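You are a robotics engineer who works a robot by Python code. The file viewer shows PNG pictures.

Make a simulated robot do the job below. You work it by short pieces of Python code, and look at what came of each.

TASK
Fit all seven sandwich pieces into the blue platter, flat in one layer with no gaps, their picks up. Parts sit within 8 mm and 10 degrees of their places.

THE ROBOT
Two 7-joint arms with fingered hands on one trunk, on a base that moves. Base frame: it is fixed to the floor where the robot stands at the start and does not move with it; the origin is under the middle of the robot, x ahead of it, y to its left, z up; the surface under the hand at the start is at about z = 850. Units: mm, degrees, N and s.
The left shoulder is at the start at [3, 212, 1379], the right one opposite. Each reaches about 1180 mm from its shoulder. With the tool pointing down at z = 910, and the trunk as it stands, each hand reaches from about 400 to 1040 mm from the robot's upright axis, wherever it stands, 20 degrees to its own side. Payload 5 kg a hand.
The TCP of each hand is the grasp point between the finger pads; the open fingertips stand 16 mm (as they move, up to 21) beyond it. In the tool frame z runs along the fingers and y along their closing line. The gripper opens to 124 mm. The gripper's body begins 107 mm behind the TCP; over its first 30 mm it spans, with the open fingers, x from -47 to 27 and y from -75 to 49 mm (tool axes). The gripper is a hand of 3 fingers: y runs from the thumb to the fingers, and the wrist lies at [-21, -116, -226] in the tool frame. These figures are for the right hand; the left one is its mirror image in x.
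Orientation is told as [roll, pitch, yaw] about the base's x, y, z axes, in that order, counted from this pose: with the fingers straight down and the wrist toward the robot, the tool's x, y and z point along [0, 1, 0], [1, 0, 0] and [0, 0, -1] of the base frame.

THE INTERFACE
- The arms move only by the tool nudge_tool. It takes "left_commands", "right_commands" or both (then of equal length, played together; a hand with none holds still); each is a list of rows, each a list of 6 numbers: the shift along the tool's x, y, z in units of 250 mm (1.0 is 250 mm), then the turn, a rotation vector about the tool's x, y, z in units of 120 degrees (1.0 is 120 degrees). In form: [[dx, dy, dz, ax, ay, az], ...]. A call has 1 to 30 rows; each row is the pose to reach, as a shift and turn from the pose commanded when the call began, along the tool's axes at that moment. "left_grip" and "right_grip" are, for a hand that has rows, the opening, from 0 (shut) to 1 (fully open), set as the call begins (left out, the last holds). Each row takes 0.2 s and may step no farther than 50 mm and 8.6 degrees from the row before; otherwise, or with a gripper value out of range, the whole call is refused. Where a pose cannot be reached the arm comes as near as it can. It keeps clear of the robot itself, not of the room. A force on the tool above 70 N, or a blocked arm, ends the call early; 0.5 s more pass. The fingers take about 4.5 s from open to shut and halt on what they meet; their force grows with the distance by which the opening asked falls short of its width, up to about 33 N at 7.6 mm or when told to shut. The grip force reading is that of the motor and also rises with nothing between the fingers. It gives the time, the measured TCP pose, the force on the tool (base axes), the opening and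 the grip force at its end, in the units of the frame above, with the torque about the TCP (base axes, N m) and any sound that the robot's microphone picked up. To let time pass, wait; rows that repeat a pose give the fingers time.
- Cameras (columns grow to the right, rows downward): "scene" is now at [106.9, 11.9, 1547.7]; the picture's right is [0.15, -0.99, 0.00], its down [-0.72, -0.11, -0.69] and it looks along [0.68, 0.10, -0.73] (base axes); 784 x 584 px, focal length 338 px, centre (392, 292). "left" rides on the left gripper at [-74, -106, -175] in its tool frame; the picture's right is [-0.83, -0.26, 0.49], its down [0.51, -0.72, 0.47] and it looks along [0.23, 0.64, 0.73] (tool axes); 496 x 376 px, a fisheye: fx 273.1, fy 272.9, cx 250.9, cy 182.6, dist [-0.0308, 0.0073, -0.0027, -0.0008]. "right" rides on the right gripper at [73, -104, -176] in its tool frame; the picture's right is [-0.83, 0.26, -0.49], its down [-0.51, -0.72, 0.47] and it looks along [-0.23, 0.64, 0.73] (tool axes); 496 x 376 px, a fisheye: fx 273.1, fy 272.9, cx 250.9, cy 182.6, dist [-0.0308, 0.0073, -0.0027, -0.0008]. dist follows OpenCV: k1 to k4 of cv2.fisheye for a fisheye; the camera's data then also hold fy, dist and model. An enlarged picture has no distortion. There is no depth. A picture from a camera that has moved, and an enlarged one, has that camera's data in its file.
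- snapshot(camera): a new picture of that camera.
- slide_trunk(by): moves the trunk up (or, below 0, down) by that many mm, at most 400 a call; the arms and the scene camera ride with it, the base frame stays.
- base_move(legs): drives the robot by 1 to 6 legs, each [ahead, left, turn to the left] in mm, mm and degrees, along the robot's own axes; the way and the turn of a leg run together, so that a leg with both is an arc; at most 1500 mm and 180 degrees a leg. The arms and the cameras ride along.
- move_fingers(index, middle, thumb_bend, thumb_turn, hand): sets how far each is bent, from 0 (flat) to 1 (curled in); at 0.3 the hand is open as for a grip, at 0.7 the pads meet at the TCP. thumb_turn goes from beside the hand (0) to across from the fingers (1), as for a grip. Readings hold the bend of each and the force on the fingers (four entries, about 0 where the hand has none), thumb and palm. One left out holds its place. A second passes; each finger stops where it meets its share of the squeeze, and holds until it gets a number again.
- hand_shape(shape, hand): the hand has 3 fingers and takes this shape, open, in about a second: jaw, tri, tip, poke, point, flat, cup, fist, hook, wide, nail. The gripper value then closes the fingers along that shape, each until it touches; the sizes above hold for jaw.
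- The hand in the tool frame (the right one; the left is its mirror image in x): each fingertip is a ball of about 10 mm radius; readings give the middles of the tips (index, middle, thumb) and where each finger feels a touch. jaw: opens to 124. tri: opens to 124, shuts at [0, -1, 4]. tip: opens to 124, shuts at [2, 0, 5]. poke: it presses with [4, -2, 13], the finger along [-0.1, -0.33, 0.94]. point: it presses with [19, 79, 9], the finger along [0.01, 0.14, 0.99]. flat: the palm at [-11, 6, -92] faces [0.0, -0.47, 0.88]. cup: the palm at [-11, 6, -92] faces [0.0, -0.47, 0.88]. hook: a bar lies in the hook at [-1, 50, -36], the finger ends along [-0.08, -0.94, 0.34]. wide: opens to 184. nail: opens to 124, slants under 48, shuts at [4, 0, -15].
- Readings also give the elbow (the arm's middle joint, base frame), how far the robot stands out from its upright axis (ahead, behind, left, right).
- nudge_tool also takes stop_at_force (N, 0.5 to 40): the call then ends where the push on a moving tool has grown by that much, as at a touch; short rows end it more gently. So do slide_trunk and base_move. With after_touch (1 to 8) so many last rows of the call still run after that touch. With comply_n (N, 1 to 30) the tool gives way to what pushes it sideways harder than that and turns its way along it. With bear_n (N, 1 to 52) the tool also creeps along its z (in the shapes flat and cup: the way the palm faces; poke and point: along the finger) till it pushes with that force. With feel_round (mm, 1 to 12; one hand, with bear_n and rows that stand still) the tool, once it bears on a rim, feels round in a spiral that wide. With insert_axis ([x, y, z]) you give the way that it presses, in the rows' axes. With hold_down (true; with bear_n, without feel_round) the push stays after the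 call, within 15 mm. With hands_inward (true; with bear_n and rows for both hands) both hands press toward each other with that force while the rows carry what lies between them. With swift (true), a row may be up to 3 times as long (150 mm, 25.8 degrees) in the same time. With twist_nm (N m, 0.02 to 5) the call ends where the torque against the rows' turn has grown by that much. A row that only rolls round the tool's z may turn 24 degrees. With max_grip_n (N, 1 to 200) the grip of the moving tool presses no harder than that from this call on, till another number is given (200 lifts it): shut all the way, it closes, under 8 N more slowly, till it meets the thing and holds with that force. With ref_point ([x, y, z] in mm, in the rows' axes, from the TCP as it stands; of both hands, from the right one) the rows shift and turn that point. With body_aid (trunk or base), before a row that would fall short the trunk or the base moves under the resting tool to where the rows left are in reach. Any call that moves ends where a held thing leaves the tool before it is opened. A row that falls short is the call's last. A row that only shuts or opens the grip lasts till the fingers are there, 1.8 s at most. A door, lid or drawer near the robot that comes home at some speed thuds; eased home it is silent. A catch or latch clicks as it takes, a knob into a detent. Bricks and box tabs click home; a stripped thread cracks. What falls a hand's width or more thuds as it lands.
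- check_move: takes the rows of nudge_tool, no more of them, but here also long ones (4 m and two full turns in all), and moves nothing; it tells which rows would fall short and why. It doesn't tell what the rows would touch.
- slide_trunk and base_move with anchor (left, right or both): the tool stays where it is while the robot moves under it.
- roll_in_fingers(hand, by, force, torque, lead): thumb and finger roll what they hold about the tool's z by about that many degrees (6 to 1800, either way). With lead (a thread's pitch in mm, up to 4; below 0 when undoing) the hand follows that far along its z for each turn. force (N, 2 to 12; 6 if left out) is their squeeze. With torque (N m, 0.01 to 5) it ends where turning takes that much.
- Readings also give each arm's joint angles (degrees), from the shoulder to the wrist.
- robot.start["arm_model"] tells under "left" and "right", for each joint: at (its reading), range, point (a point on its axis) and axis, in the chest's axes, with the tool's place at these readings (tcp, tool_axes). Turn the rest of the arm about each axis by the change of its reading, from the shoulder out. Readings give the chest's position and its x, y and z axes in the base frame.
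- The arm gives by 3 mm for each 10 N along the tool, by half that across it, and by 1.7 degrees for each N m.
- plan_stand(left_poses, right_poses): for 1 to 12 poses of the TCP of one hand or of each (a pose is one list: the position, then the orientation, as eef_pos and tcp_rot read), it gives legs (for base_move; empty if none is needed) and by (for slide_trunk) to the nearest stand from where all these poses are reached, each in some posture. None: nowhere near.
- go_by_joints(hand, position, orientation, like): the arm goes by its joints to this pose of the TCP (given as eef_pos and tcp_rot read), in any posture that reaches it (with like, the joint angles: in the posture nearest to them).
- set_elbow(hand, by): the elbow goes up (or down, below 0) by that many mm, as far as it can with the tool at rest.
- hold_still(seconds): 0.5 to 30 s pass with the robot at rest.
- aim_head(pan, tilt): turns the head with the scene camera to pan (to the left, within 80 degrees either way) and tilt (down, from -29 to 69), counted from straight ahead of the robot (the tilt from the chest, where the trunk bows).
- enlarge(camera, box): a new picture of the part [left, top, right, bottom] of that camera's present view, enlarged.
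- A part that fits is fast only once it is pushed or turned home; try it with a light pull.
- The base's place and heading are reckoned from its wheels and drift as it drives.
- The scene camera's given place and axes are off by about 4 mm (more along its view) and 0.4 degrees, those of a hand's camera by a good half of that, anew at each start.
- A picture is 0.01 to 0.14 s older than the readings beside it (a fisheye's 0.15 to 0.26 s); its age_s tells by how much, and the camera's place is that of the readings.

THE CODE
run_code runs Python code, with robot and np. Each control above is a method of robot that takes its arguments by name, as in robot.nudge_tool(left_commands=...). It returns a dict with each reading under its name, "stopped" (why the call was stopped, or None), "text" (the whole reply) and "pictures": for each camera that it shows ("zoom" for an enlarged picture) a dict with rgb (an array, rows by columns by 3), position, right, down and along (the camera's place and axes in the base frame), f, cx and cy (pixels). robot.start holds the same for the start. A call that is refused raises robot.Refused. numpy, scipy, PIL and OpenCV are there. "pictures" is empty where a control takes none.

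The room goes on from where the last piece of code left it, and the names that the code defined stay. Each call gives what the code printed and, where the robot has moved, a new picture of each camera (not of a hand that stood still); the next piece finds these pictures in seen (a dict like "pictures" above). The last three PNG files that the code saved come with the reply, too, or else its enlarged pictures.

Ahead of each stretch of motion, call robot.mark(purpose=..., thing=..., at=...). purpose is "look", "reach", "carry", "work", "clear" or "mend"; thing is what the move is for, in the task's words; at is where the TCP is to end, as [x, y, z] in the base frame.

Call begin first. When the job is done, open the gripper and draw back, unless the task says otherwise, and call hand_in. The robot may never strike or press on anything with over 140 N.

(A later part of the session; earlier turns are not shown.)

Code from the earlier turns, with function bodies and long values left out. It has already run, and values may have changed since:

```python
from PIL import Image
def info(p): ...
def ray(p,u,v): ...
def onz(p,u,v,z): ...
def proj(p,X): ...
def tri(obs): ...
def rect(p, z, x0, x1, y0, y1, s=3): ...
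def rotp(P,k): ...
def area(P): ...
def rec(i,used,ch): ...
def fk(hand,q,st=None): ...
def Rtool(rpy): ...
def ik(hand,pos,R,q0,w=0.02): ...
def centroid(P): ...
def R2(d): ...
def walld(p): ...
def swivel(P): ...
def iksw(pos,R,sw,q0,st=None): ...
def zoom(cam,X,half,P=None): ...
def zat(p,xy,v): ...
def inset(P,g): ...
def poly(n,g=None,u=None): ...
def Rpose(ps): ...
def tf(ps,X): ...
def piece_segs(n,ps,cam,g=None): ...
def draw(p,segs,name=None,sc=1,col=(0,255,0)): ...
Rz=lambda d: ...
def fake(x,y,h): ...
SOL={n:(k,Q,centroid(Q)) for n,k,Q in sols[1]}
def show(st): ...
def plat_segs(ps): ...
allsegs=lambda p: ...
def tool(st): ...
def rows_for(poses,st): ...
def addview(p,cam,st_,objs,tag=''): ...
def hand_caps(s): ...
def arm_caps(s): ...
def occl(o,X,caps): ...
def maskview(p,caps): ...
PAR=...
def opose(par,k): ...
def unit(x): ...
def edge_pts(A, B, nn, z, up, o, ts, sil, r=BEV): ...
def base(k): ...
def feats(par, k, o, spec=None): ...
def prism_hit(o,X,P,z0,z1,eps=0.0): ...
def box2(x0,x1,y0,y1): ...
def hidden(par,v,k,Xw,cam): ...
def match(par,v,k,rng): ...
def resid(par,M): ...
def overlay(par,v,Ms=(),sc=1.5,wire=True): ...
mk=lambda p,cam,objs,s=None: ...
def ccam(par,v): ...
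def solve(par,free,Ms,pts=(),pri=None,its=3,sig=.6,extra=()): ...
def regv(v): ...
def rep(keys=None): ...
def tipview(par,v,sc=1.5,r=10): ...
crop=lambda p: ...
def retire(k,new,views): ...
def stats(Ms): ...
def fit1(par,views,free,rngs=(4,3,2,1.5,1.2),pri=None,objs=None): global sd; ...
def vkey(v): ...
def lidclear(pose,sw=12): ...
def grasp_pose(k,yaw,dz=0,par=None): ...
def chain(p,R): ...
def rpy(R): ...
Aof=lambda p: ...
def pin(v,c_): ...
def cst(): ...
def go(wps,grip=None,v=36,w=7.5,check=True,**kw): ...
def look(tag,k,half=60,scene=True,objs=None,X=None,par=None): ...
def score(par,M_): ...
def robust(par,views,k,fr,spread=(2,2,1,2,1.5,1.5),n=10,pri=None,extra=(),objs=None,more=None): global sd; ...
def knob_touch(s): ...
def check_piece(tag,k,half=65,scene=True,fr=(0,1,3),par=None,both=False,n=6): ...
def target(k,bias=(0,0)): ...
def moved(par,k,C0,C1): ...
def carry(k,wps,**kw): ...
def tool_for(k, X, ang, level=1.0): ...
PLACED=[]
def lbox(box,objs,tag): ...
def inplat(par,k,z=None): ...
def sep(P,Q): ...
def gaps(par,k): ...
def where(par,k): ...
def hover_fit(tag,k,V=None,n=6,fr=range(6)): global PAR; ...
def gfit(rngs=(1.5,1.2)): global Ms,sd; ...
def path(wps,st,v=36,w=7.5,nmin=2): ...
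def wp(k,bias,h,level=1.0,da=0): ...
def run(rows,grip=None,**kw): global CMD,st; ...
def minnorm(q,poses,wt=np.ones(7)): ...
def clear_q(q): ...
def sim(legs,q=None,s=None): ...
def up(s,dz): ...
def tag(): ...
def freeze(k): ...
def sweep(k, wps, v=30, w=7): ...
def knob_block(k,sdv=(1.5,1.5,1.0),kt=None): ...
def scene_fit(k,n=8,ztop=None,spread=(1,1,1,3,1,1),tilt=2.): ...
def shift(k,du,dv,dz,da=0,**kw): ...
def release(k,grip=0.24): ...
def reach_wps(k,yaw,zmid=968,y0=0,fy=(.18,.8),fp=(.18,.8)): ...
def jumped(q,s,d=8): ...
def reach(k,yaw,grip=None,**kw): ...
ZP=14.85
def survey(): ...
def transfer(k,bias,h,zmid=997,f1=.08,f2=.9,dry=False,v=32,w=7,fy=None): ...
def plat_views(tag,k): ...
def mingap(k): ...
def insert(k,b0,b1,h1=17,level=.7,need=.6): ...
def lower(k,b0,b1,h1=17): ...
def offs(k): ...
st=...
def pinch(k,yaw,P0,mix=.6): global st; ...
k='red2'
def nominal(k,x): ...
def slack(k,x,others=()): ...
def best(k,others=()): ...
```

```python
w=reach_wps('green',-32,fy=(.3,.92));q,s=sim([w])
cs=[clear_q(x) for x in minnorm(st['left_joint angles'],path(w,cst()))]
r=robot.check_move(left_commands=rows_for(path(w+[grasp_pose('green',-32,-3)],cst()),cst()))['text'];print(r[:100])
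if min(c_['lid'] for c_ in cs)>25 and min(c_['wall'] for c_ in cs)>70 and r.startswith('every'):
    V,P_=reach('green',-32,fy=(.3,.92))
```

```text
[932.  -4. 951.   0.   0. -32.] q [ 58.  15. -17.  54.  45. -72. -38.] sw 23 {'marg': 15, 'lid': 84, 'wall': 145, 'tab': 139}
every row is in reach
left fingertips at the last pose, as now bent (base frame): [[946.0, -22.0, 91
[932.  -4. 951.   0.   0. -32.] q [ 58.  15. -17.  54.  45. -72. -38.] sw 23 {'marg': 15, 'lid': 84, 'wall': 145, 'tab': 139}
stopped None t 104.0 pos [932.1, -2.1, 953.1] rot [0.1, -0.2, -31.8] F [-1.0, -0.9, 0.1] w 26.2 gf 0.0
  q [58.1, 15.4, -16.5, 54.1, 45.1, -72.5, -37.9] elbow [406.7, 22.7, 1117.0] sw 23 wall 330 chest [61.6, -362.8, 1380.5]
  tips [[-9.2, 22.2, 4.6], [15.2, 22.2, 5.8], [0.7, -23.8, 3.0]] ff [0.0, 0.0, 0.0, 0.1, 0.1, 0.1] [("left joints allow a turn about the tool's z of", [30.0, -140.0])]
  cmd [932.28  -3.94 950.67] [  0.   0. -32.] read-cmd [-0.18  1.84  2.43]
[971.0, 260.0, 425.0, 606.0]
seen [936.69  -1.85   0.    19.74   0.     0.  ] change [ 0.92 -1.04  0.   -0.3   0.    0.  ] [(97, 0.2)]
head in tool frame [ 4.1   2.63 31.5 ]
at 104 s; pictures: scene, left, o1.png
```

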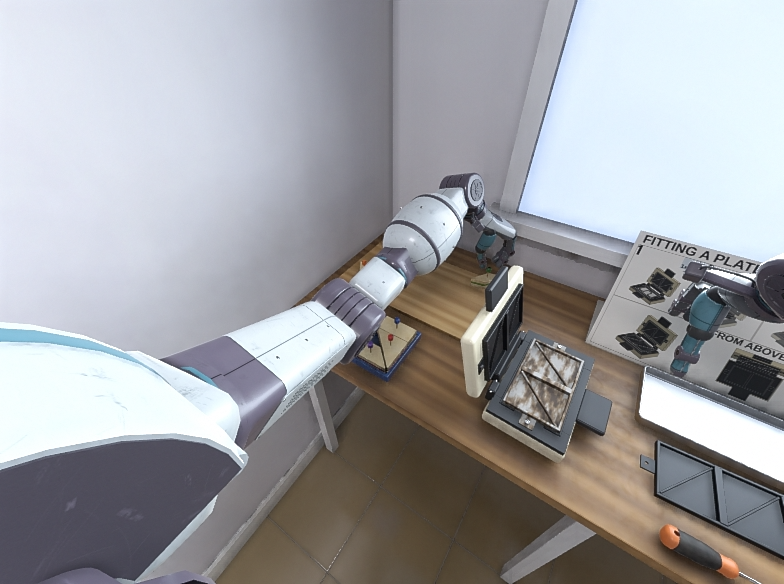

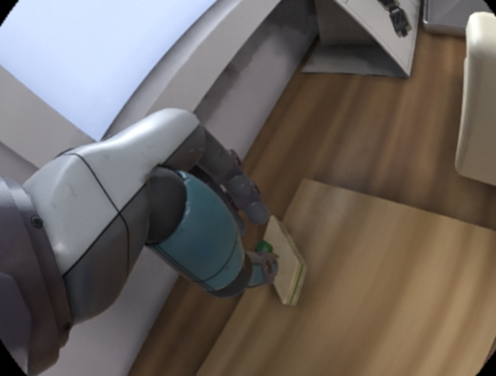

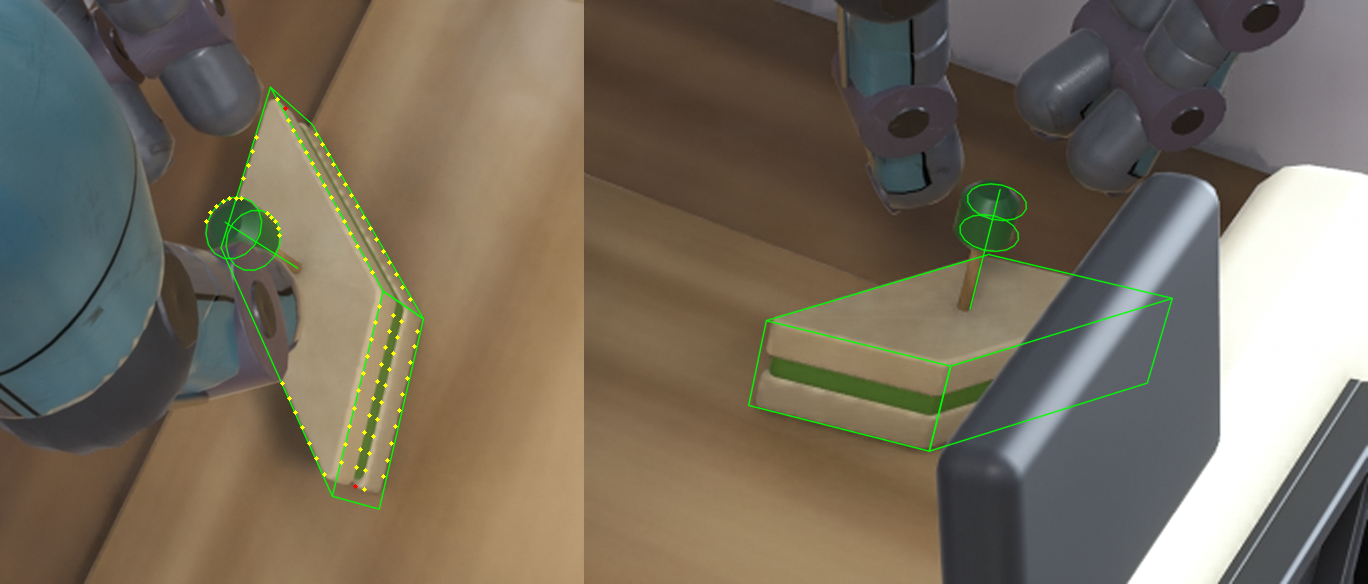

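```python
k='green'
V,P_=check_piece(tag(),k,scene=False,fr=range(4),par=P_)
pinch(k,-32,P_,mix=.75)
wps=transfer(k,(0,0.5),21,dry=True,f1=.3,f2=.93,fy=(.1,.96));sim([wps],jumped(st['left_joint angles'],cst()));
```

```text
seen [937.9   -1.83  -2.31  19.71   0.     0.  ] change [ 1.21  0.03 -2.31 -0.03  0.    0.  ] [(99, 0.09)]
head in tool frame [ 4.77  3.64 33.81]
stopped None t 105.5 pos [932.5, -3.0, 921.2] rot [0.1, -0.2, -31.8] F [-0.2, -0.1, -0.6] w 26.2 gf 0.1
  q [57.5, 14.7, -16.5, 51.2, 45.2, -69.7, -39.9] elbow [408.2, 17.9, 1111.4] sw 23 wall 335 chest [61.5, -362.8, 1380.5]
  tips [[-9.2, 22.2, 4.6], [15.2, 22.2, 5.8], [0.7, -23.8, 3.0]] ff [0.1, 0.0, 0.0, 0.0, 0.0, 0.0] [("left joints allow a turn about the tool's z of", [30.0, -130.0])]
  cmd [933.88  -4.7  921.44] [  0.   0. -32.] read-cmd [-1.38  1.7  -0.24]
seen [936.69  -3.32  -0.9   19.71   0.     0.  ] change [-0.68 -1.75  0.83 -0.08  0.    0.  ] [(83, 0.08)]
head in tool frame [2.66 1.65 3.17]
stopped None t 106.9 pos [932.9, -4.3, 923.3] rot [0.1, -0.2, -31.8] F [1.0, 0.0, 0.7] w 6.3 gf 3.9
  q [57.4, 14.7, -16.6, 51.5, 45.1, -69.9, -39.6] elbow [406.8, 18.5, 1111.9] sw 23 wall 334 chest [61.7, -362.8, 1380.5]
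  tips [[-8.8, 7.2, 5.5], [16.9, 12.5, 5.5], [0.2, -16.7, 2.6]] ff [0.4, 0.4, 0.0, 0.0, 0.6, 0.1] [('left_mean force', [0.08, 0.12, 0.07]), ('left_touch', [[-0.8, 3.0, 4.9], [9.2, 4.8, 4.7], [4.1, -6.7, 4.3]]), ('right_mean force', [-0.13, 0.0, 0.22]), ("left joints allow a turn about the tool's z of", [30.0, -130.0])]
  cmd [933.2   -6.45 922.77] [  0.   0. -32.] read-cmd [-0.3   2.15  0.53]
stopped None t 107.4 pos [932.8, -4.4, 923.5] rot [0.1, -0.2, -31.8] F [0.2, -0.4, -0.3] w 5.0 gf 4.2
  q [57.4, 14.7, -16.6, 51.5, 45.1, -69.9, -39.6] elbow [406.8, 18.5, 1111.9] sw 23 wall 334 chest [61.5, -362.8, 1380.5]
  tips [[-9.8, 7.1, 4.0], [16.9, 12.5, 5.5], [-1.4, -14.2, 2.6]] ff [0.8, 2.3, 0.0, 0.1, 2.8, 0.0] [('left_mean force', [-0.22, -0.14, -0.05]), ('left_touch', [[-0.7, 3.0, 3.4], [9.8, 6.6, 5.5], [3.2, -5.7, 4.4]]), ('right_mean force', [-0.11, 0.28, 0.19])]
stopped None t 107.9 pos [932.8, -4.4, 923.4] rot [0.1, -0.2, -31.8] F [0.0, 0.1, 0.8] w 5.1 gf 4.7
  q [57.4, 14.7, -16.5, 51.5, 45.1, -69.8, -39.6] elbow [406.8, 18.5, 1111.9] sw 23 wall 334 chest [61.6, -362.8, 1380.5]
  tips [[-9.8, 7.1, 4.0], [16.2, 10.6, 4.4], [-1.4, -14.2, 2.6]] ff [1.0, 2.4, 0.1, 0.1, 3.0, 0.0] [('left_mean force', [0.29, 0.5, 0.3]), ('left_touch', [[-1.7, 2.9, 5.0], [10.3, 6.0, 4.5], [2.8, -6.0, 3.2]]), ('right_mean force', [-0.12, -0.3, 0.13])]
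stopped None t 108.4 pos [932.8, -4.4, 923.5] rot [0.1, -0.2, -31.8] F [-0.7, -0.3, 0.9] w 3.6 gf 5.9
  q [57.4, 14.7, -16.5, 51.5, 45.1, -69.9, -39.6] elbow [406.8, 18.5, 1111.9] sw 23 wall 334 chest [61.5, -362.9, 1380.5]
  tips [[-9.8, 7.1, 4.0], [16.2, 10.6, 4.4], [-1.4, -14.2, 2.6]] ff [1.1, 3.4, 0.0, 0.1, 3.8, 0.1] [('left_mean force', [0.09, -0.44, 0.22]), ('left_touch', [[-0.3, 2.8, 4.3], [9.5, 5.6, 5.3], [4.0, -6.0, 4.3]]), ('right_mean force', [-0.32, -0.08, 0.4])]
seen [935.63  -3.23  -0.57  24.59   0.     0.  ] change [-1.05  0.1   0.33  4.88  0.    0.  ] [(67, 0.08)]
head in tool frame [4.02 0.35 4.17]
[530. 129. 951.   0.   0.  42.] q [  7.  25.   8. 126.   6. -96.  35.] sw 28 {'marg': 14, 'lid': 76, 'wall': 137, 'tab': 143}
21 {'red2': 6.1, 'yellow': 6.0, 'blue': 14.1, 'purple': 6.0}
[530. 129. 951.   0.   0.  42.] q [  6.  36.   1. 126.  13. -94.  47.] sw 41 {'marg': 17, 'lid': 76, 'wall': 74, 'tab': 162}
at 108 s; pictures: scene, left, o1.png
```

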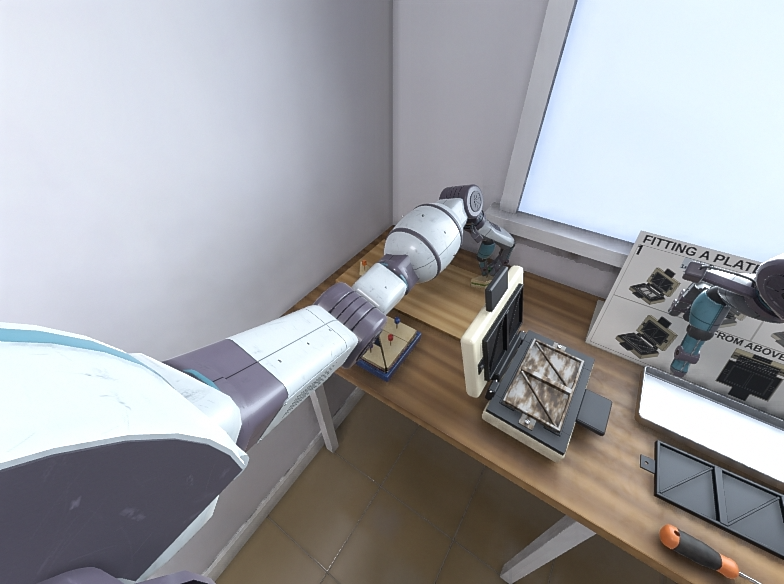

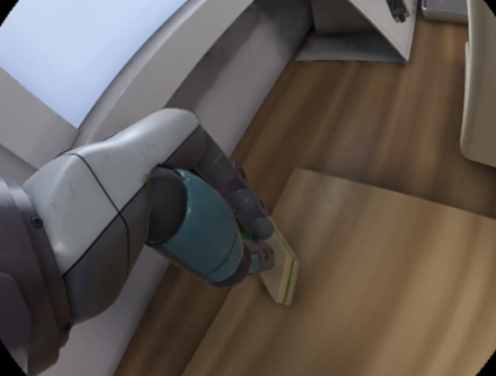

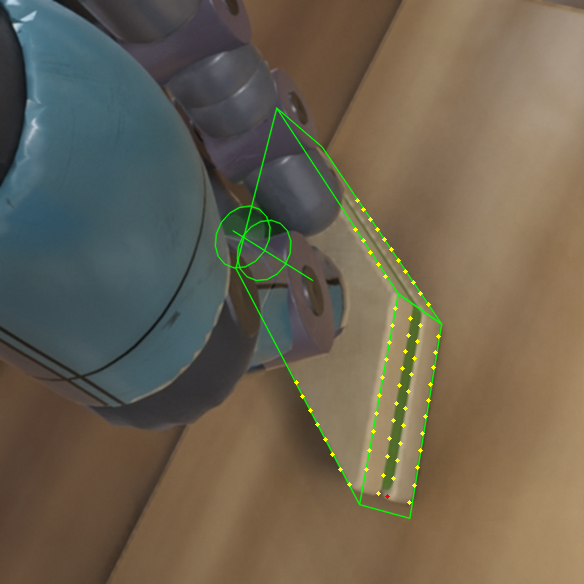

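```python
wps=transfer(k,(0,0.5),22,zmid=1000,f1=.3,f2=.93,fy=(.1,.96))
V,P_=check_piece(tag(),k,half=70,fr=range(6),both=False,n=10);PAR[k]=P_[k]
hover_fit(tag(),k,n=8);
```

```text
[530. 129. 952.   0.   0.  42.] q [  7.  25.   8. 126.   7. -96.  35.] sw 28 {'marg': 14, 'lid': 76, 'wall': 137, 'tab': 143}
21 {'red2': 7.1, 'yellow': 7.0, 'blue': 17.1, 'purple': 7.0}
stopped None t 113.0 pos [530.3, 128.8, 950.3] rot [0.0, 0.0, 42.0] F [0.3, -0.3, -0.6] w 3.4 gf 6.4
  q [7.0, 23.3, 8.6, 125.7, 5.1, -96.0, 32.6] elbow [54.4, 46.6, 939.8] sw 25 wall 257 chest [61.3, -362.9, 1380.7]
  tips [[-9.0, 5.6, 3.6], [16.7, 10.5, 5.0], [-1.4, -14.2, 2.6]] ff [0.8, 4.5, 0.0, 0.1, 5.0, 0.1] [('left_touch', [[-0.7, 3.0, 4.5], [9.9, 5.7, 4.5], [2.7, -5.2, 4.1]]), ("left joints allow a turn about the tool's z of", [250.0, -120.0])]
  cmd [529.82 128.93 951.97] [-0.   0.  41.9] read-cmd [ 0.48 -0.13 -1.67]
[769.0, 260.0, 490.0, 606.0]
seen [526.29 134.24  23.23 101.68  -2.43  -1.13] change [-1.1   2.07 -5.39  3.19 -2.43 -1.13] [(68, 0.1)]
head in tool frame [7.63 1.32 9.59]
sd [0.21 0.35 0.64 0.35 0.63 0.75] views [ 0.31  1.33  0.16  0.1  -0.23 -0.11] [-0.01 -0.03 -0.04 -0.   -0.    0.01]
[('lp68', 'plat', 76, 0.1), ('lp68', 'green', 67, 0.1), ('lp68', 'plat', 16, 0.1), ('lp68', 'green', 54, 0.1), ('lp68', 'plat', 49, 0.1), ('lp68', 'green', 56, 0.2), ('lp68', 'plat', 52, 0.2), ('lp68', 'green', 5, 0.2), ('sp68', 'plat', 125, 0.1), ('sp68', 'green', 64, 0.2), ('sp68', 'plat', 51, 0.1), ('sp68', 'green', 64, 0.3)]
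green off (u,v) [ 0.58 -1.44] underside over rim 21.8 angle 3.84 tilt [-1.73  0.42] gaps {'N': 2.8, 'cup': 4.7, 'purple': -1.9, 'yellow': -0.1, 'red2': 0.4}
head in tool frame [ 5.61 -0.12  4.39]
at 113 s; pictures: scene, left, o1.png
```

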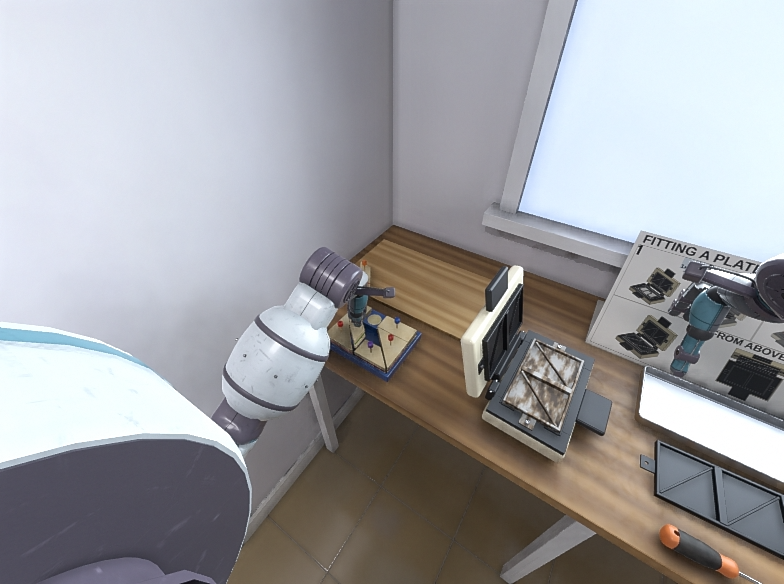

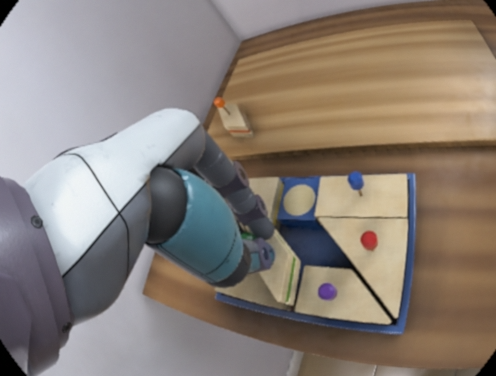

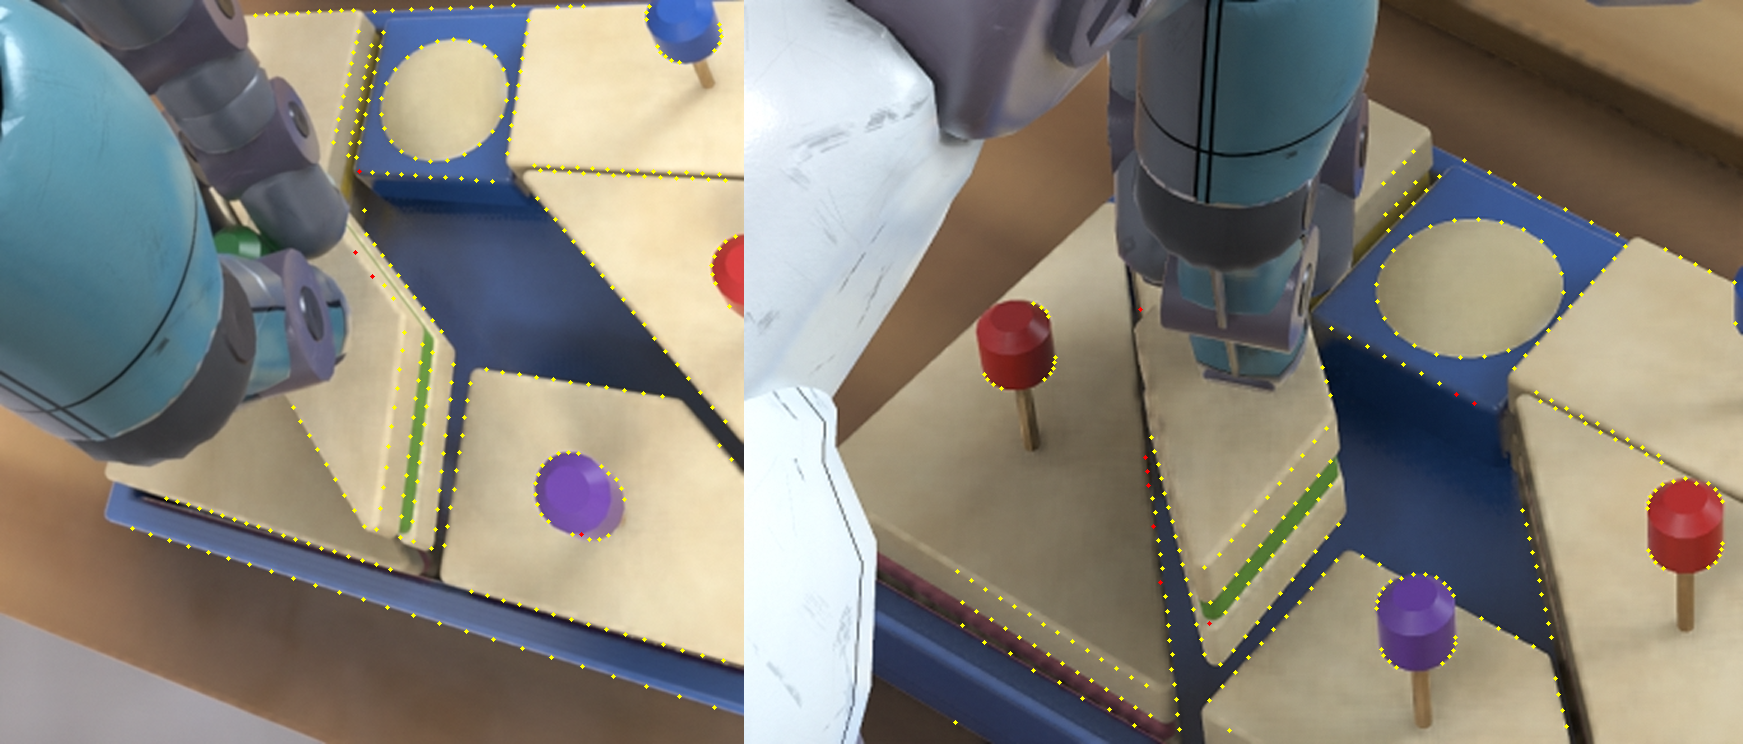

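```python
carry(k,[wp(k,(-0.3,0.8),17.8,.7)],w=4)
hover_fit(tag(),k,n=8);
```

```text
stopped None t 114.4 pos [530.4, 130.0, 947.0] rot [0.2, -1.1, 38.4] F [0.4, -0.2, 0.0] w 1.5 gf 5.6
  q [5.7, 24.1, 8.9, 125.7, 7.1, -92.9, 30.4] elbow [43.0, 51.6, 943.8] sw 27 wall 250 chest [61.2, -362.9, 1380.7]
  tips [[-9.0, 5.6, 3.6], [16.0, 11.6, 5.2], [0.2, -14.6, 3.5]] ff [0.9, 5.1, 0.1, 0.1, 5.5, 0.0] [('left_touch', [[-1.1, 2.8, 3.6], [10.3, 5.5, 5.6], [3.1, -6.1, 4.1]]), ("left joints allow a turn about the tool's z of", [240.0, -120.0])]
  cmd [531.29 128.59 947.92] [ 0.68 -1.05 38.05] read-cmd [-0.89  1.41 -0.92]
sd [0.23 0.36 0.69 0.35 0.61 0.74] views [-0.62  0.84  1.01 -0.07  0.04 -0.38] [ 0.03  0.06  0.18 -0.    0.   -0.  ]
[('lp69', 'plat', 82, 0.1), ('lp69', 'green', 65, 0.1), ('lp69', 'plat', 23, 0.1), ('lp69', 'green', 54, 0.1), ('lp69', 'plat', 46, 0.2), ('lp69', 'green', 56, 0.19), ('lp69', 'plat', 50, 0.1), ('lp69', 'green', 7, 0.01), ('sp69', 'plat', 129, 0.1), ('sp69', 'green', 65, 0.11), ('sp69', 'plat', 56, 0.2), ('sp69', 'green', 65, 0.1)]
green off (u,v) [-0.62  0.8 ] underside over rim 15.6 angle -0.24 tilt [-1.06  1.35] gaps {'N': 3.3, 'cup': 0.7, 'purple': 2.0, 'yellow': 1.4, 'red2': 2.2}
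head in tool frame [5.54 1.29 6.63]
at 114 s; pictures: scene, left, o1.png
```

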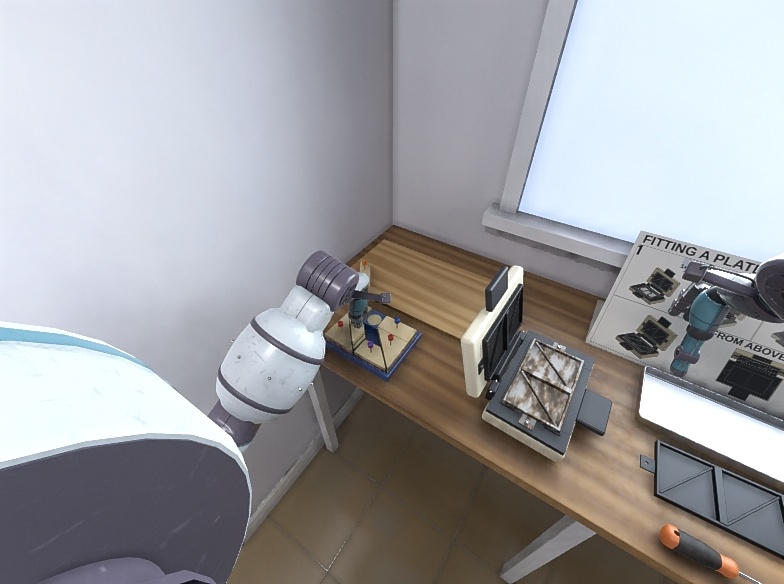

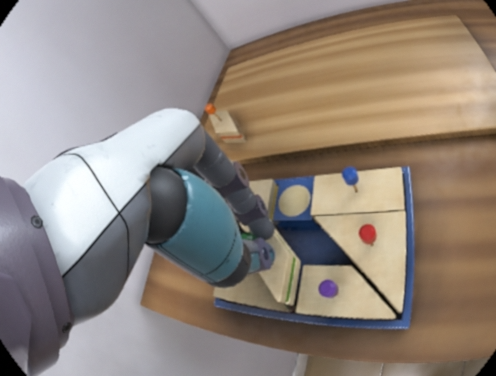

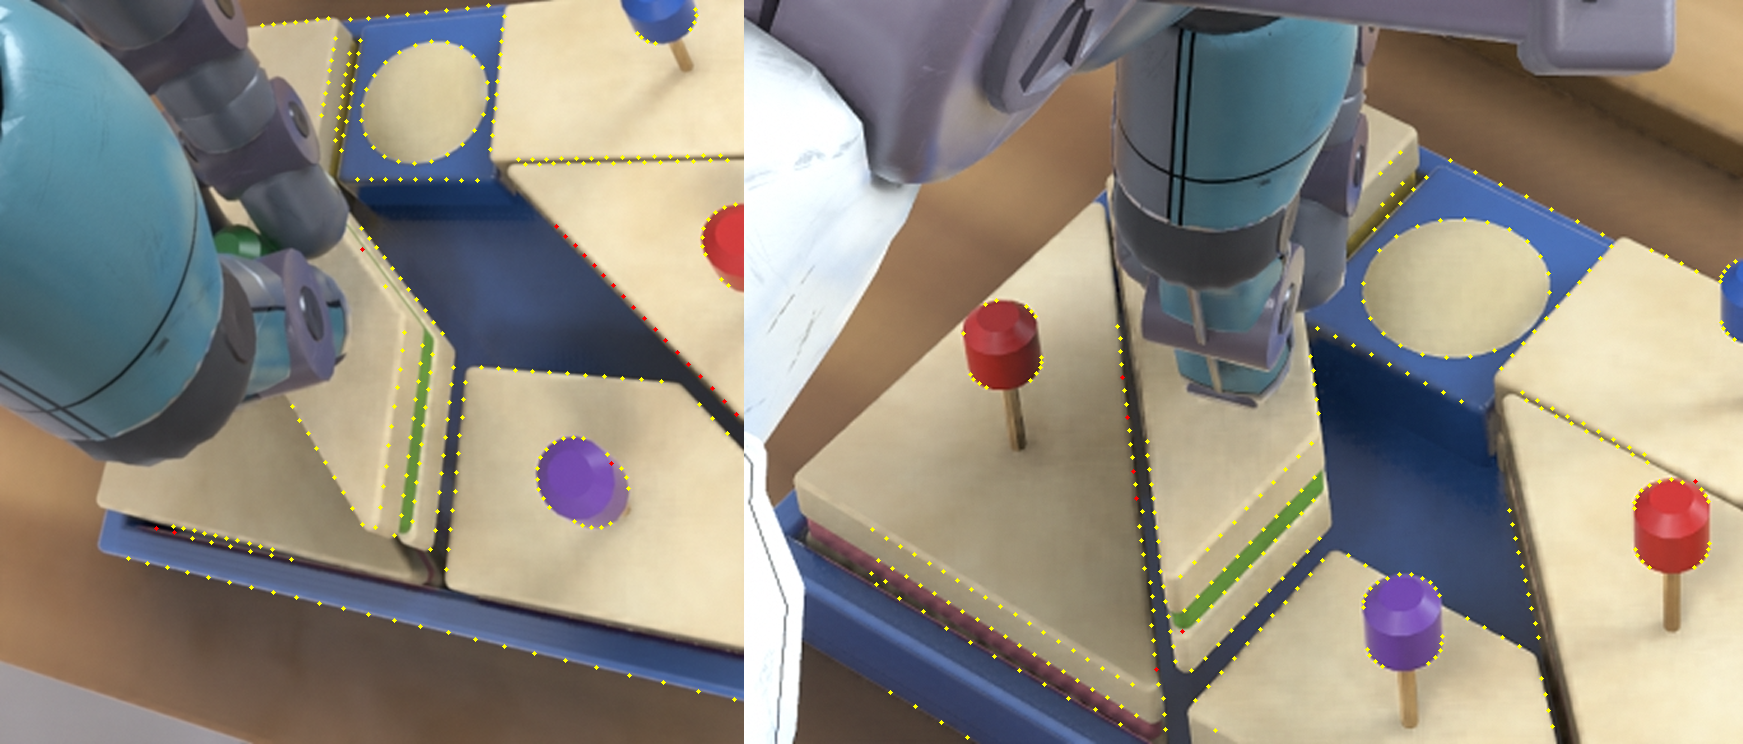

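```python
carry(k,[wp(k,(-0.4,0.5),12,0),wp(k,(-0.3,-0.4),6,0),wp(k,(-0.3,-0.5),-3,0),wp(k,(-0.4,-1.2),-10,0),wp(k,(-0.4,-1.2),-13.0,0)],v=4.8,stop_at_force=3)
hover_fit(tag(),k,n=6);
```

```text
stopped None t 116.6 pos [528.2, 127.6, 919.3] rot [0.8, -1.1, 38.4] F [-0.3, 0.8, 0.3] w 1.3 gf 6.2
  q [3.6, 23.4, 8.3, 124.3, 5.6, -89.6, 30.6] elbow [24.8, 44.1, 941.7] sw 27 wall 255 chest [61.3, -362.8, 1380.7]
  tips [[-9.0, 5.6, 3.6], [16.0, 11.6, 5.2], [0.2, -14.6, 3.5]] ff [0.9, 5.3, 0.2, 0.0, 5.5, 0.0] [('left_touch', [[-1.3, 3.0, 4.2], [9.7, 5.8, 4.2], [3.2, -5.9, 4.0]]), ("left joints allow a turn about the tool's z of", [240.0, -130.0])]
  cmd [529.37 128.08 919.31] [ 0.68 -1.05 38.29] read-cmd [-1.17 -0.48 -0.01]
sd [0.45 0.48 1.29 0.49 1.94 1.63] views [-0.87  1.14  0.    0.01 -0.16  0.  ] [ 0.02  0.03 -0.03 -0.01 -0.01 -0.  ]
[('lp70', 'plat', 60, 0.1), ('lp70', 'green', 33, 0.1), ('lp70', 'plat', 23, 0.0), ('lp70', 'green', 19, 0.1), ('lp70', 'plat', 35, 0.1), ('lp70', 'green', 22, 0.11), ('lp70', 'plat', 46, 0.2), ('lp70', 'green', 9, 0.01), ('sp70', 'plat', 98, 0.1), ('sp70', 'green', 22, 0.2), ('sp70', 'plat', 40, 0.2), ('sp70', 'green', 22, 0.2)]
green off (u,v) [-1.07 -1.65] underside over rim -13.1 angle -1.33 tilt [-1.68  0.86] gaps {'N': 0.4, 'cup': 2.7, 'purple': 2.5, 'yellow': 1.1, 'red2': 0.5}
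head in tool frame [7.12 1.24 6.74]
at 117 s; pictures: scene, left, o1.png
```

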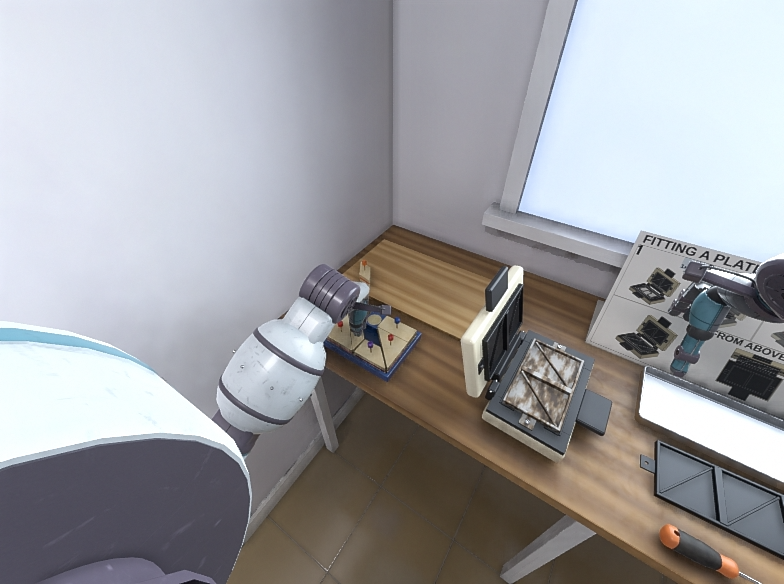

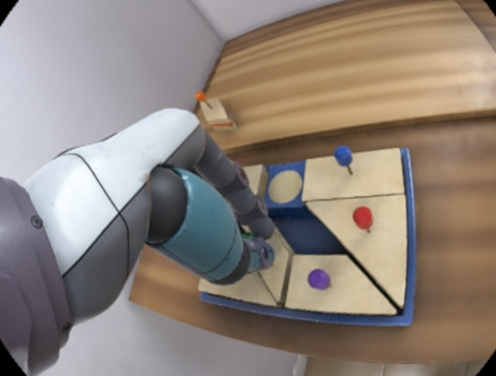

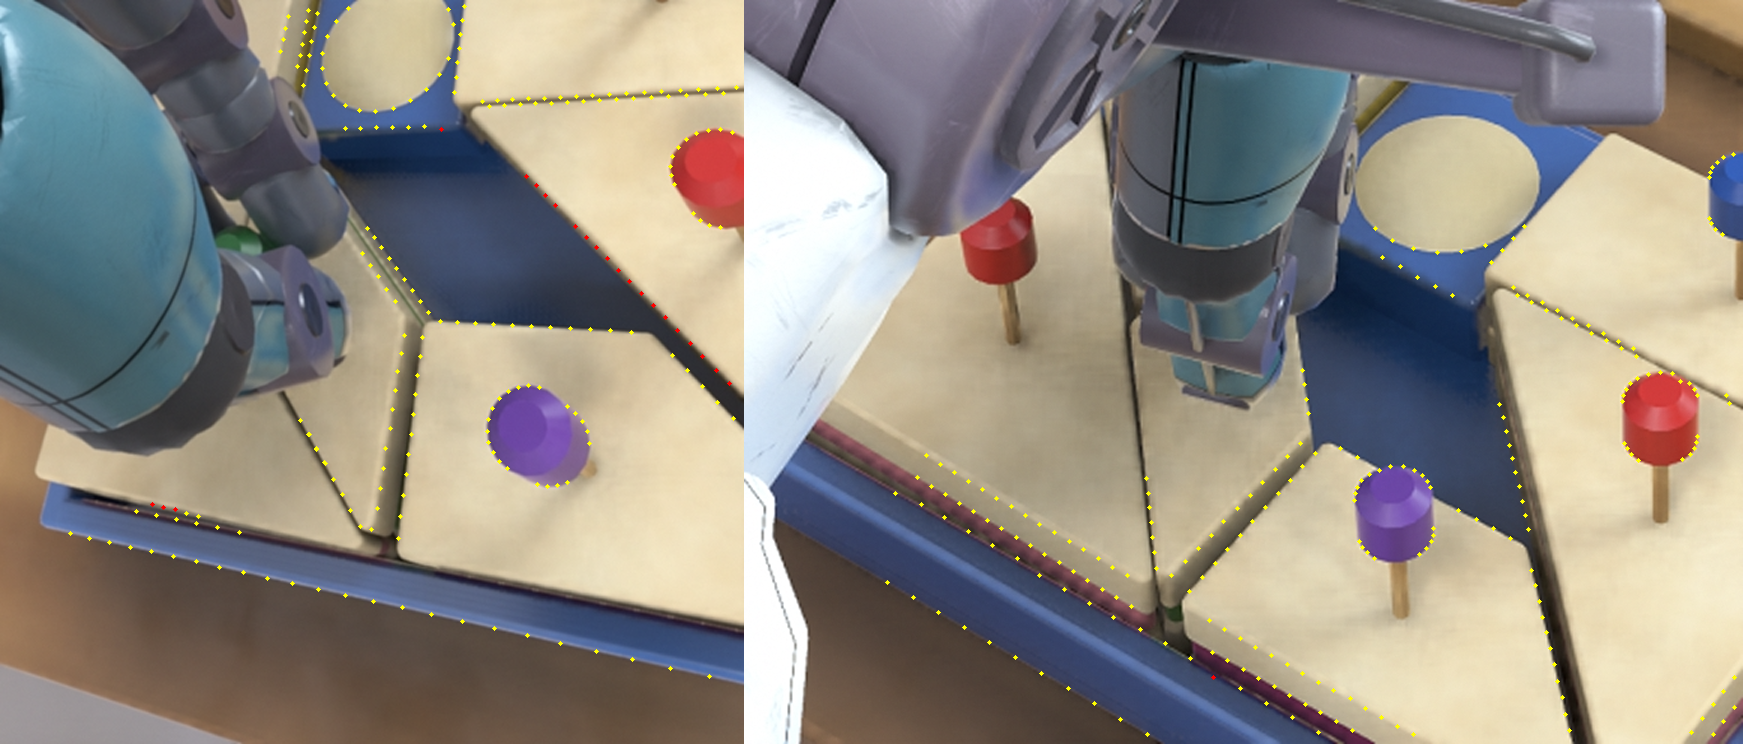

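```python
release(k,0.2);PAR[k][2]=PAR['plat'][2]+ZP-PAR['ztop'][0];PAR[k][4:]=0
hover_fit(tag(),k,n=3,fr=(0,1,2,3));Image.open('o1.png').save('o3.png')
w=reach_wps('orange',42);ok=True
for d in (0,8):
    q0_=jumped(st['left_joint angles'],cst(),d);sim([w],q0_)
    ok&=min(clear_q(x)['wall'] for x in minnorm(q0_,path(w,cst())))>30
if ok and offs(k)[2]<-11:
    V,P_=reach('orange',42)
```

```text
stopped None t 118.0 pos [528.8, 127.5, 918.0] rot [0.8, -1.1, 38.4] F [0.4, -0.3, -0.5] w 22.9 gf 0.1
  q [3.6, 23.3, 8.3, 124.2, 5.6, -89.5, 30.6] elbow [28.0, 42.2, 940.8] sw 27 wall 258 chest [61.3, -362.9, 1380.7]
  tips [[-8.8, 20.9, 4.3], [16.1, 22.6, 4.4], [-0.1, -24.2, 4.4]] ff [0.0, 0.0, 0.0, 0.0, 0.1, 0.0] [('left_mean force', [0.22, -0.02, -0.01]), ('right_mean force', [-0.15, 0.16, 0.02]), ("left joints allow a turn about the tool's z of", [240.0, -130.0])]
  cmd [529.37 128.08 919.31] [ 0.68 -1.05 38.29] read-cmd [-0.57 -0.58 -1.31]
sd [0.36 0.51 0.74 0.28] views [-0.09  2.15  0.09 -0.01 -0.14  0.03] [ 0.02  0.01 -0.02 -0.01 -0.    0.  ]
[('lp71', 'plat', 55, 0.09), ('lp71', 'green', 34, 0.45), ('lp71', 'plat', 20, 0.09), ('lp71', 'green', 18, 0.35), ('lp71', 'plat', 35, 0.1), ('lp71', 'green', 18, 0.41), ('lp71', 'plat', 45, 0.21), ('lp71', 'green', 13, 0.42), ('sp71', 'plat', 97, 0.1), ('sp71', 'green', 27, 0.1), ('sp71', 'plat', 38, 0.2), ('sp71', 'green', 25, 0.11)]
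green off (u,v) [ 0.26 -4.16] underside over rim -12.1 angle -1.27 tilt [0. 0.] gaps {'N': -2.1, 'cup': 5.2, 'purple': 1.2, 'yellow': 2.5, 'red2': -0.3}
head in tool frame [ 6.45 -3.29  5.6 ]
[716. 291. 951.   0.   0.  42.] q [ 32.  28.   5.  88.   9. -82.  24.] sw 24 {'marg': 19, 'lid': 127, 'wall': 61, 'tab': 164}
[716. 291. 951.   0.   0.  42.] q [ 32.  33.   0.  88.  14. -81.  29.] sw 31 {'marg': 19, 'lid': 127, 'wall': 61, 'tab': 172}
[716. 291. 951.   0.   0.  42.] q [ 32.  28.   5.  88.   9. -82.  24.] sw 24 {'marg': 19, 'lid': 127, 'wall': 61, 'tab': 164}
stopped None t 120.8 pos [716.0, 292.1, 948.2] rot [-0.2, -0.1, 41.8] F [-0.6, 0.3, -0.1] w 26.5 gf 0.2
  q [31.9, 28.2, 5.2, 87.7, 9.8, -81.5, 24.2] elbow [220.5, 104.6, 1015.3] sw 24 wall 223 chest [61.5, -362.8, 1380.7]
  tips [[-8.8, 20.9, 4.3], [16.1, 22.6, 4.4], [-0.4, -24.2, 3.2]] ff [0.1, 0.0, 0.0, 0.0, 0.1, 0.1] [("left joints allow a turn about the tool's z of", [140.0, -140.0])]
  cmd [715.95 291.26 950.67] [ 0.  0. 42.] read-cmd [ 0.05  0.84 -2.47]
[791.0, 260.0, 609.0, 606.0]
seen [715.73 294.37   0.    -2.43   0.     0.  ] change [ 1.83 -1.11  0.    0.24  0.    0.  ] [(64, 0.14)]
head in tool frame [ 2.46  1.92 31.5 ]
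at 121 s; pictures: scene, left, o3.png, o1.png
```

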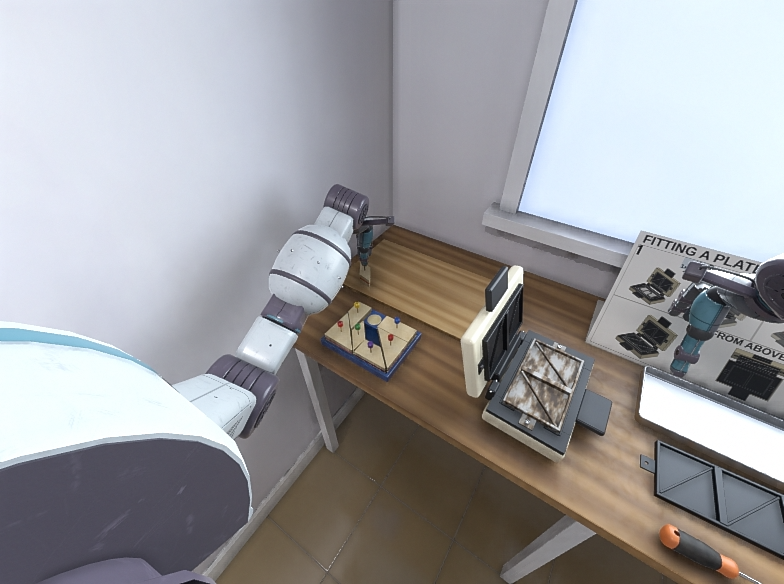

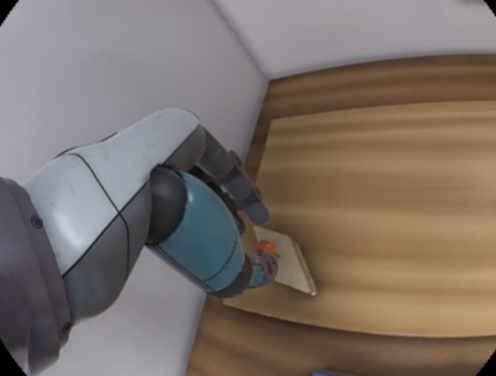

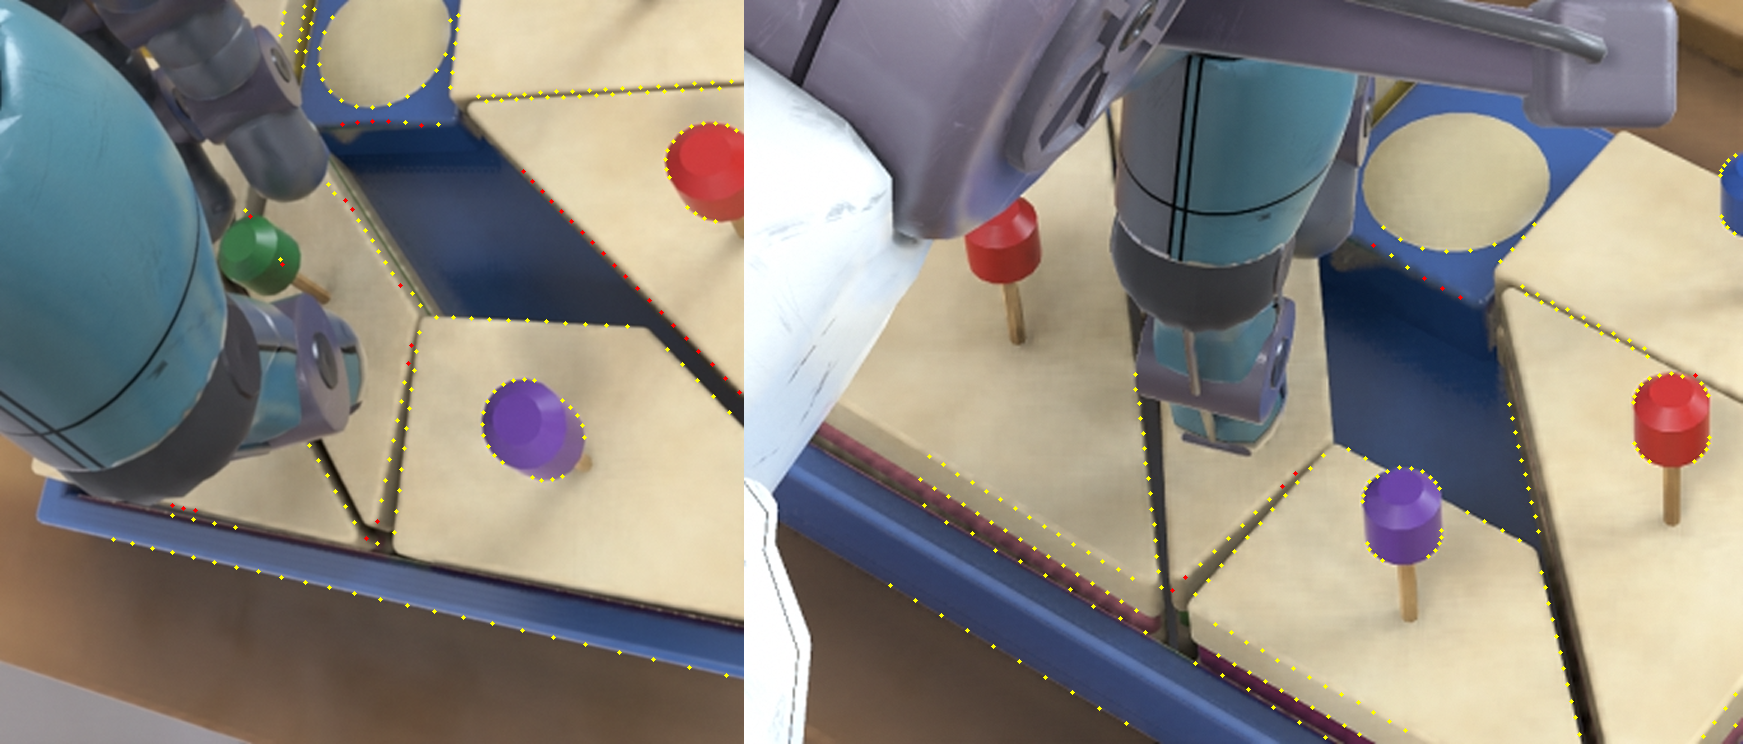

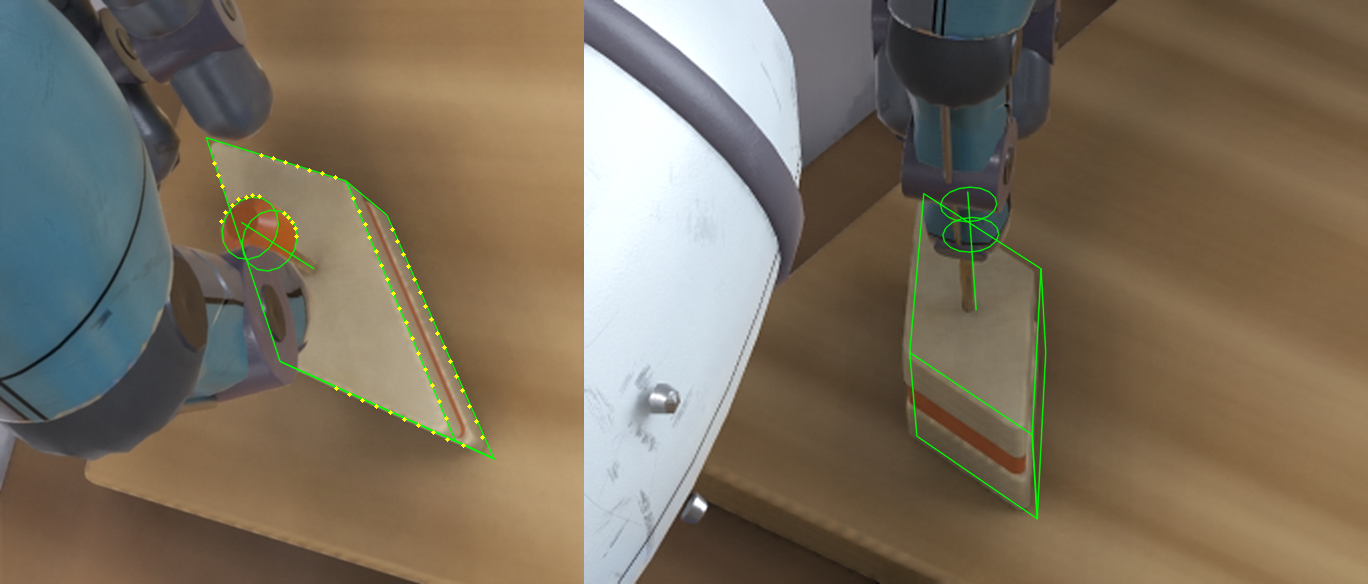

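```python
X,ang=target('green',(0.5,-0.8));PAR['green'][:2]=X[:2];PAR['green'][3]=ang-1
SV=survey()
P2_,M_=robust(PAR,SV,'green',(0,1,3),spread=(1,1,1,1.5),n=10,objs=['green']);PAR['green']=P2_['green'];where(PAR,'green');stats(M_)
bo=best('orange')
```

```text
[ 0.07  0.06  0.04  0.   -0.   -0.  ]
[('sp73', 'plat', 141, 0.1), ('sp73', 'blue', 87, 0.11), ('sp73', 'purple', 100, 0.09), ('sp73', 'red1', 96, 0.09), ('sp73', 'yellow', 78, 0.1), ('sp73', 'red2', 120, 0.1), ('sp73', 'green', 69, 0.14)]
blue off (u,v) [0.67 0.26] underside over rim -12.5 angle 0.16 tilt [0. 0.] gaps {'R': 0.9, 'F': 1.2, 'cup': 1.3, 'red1': 0.4}
purple off (u,v) [ 0.28 -1.1 ] underside over rim -12.5 angle 0.27 tilt [0. 0.] gaps {'R': 2.2, 'N': 0.4, 'red1': 3.6, 'red2': 4.4, 'green': -0.2}
red1 off (u,v) [1.61 1.1 ] underside over rim -12.5 angle 0.03 tilt [0. 0.] gaps {'R': 0.0, 'N': 3.7, 'cup': 3.2, 'blue': 0.4, 'purple': 3.6}
yellow off (u,v) [-1.09  1.56] underside over rim -12.5 angle 0.59 tilt [0. 0.] gaps {'L': 0.2, 'F': -0.1, 'cup': 1.6, 'red2': 0.7, 'green': 3.7}
red2 off (u,v) [-0.97 -0.11] underside over rim -12.5 angle -1.44 tilt [0. 0.] gaps {'L': -0.1, 'N': -0.0, 'purple': 4.4, 'yellow': 0.7, 'green': 1.5}
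green off (u,v) [1.74 0.23] underside over rim -12.5 angle -4.32 tilt [0. 0.] gaps {'N': 1.2, 'cup': -0.3, 'purple': -0.2, 'yellow': 3.7, 'red2': 1.5}
green off (u,v) [1.73 0.27] underside over rim -12.5 angle -4.32 tilt [0. 0.] gaps {'N': 1.2, 'cup': -0.3, 'purple': -0.2, 'yellow': 3.7, 'red2': 1.5}
[('sp73', 'green', 69, 0.11)]
orange [-0.87  2.5   1.   -0.5 ] {'cup': -0.75, 'blue': 0.42, 'purple': 2.96, 'red1': 0.57, 'yellow': 5.89, 'green': -0.87}
at 121 s; pictures: o2.png
```

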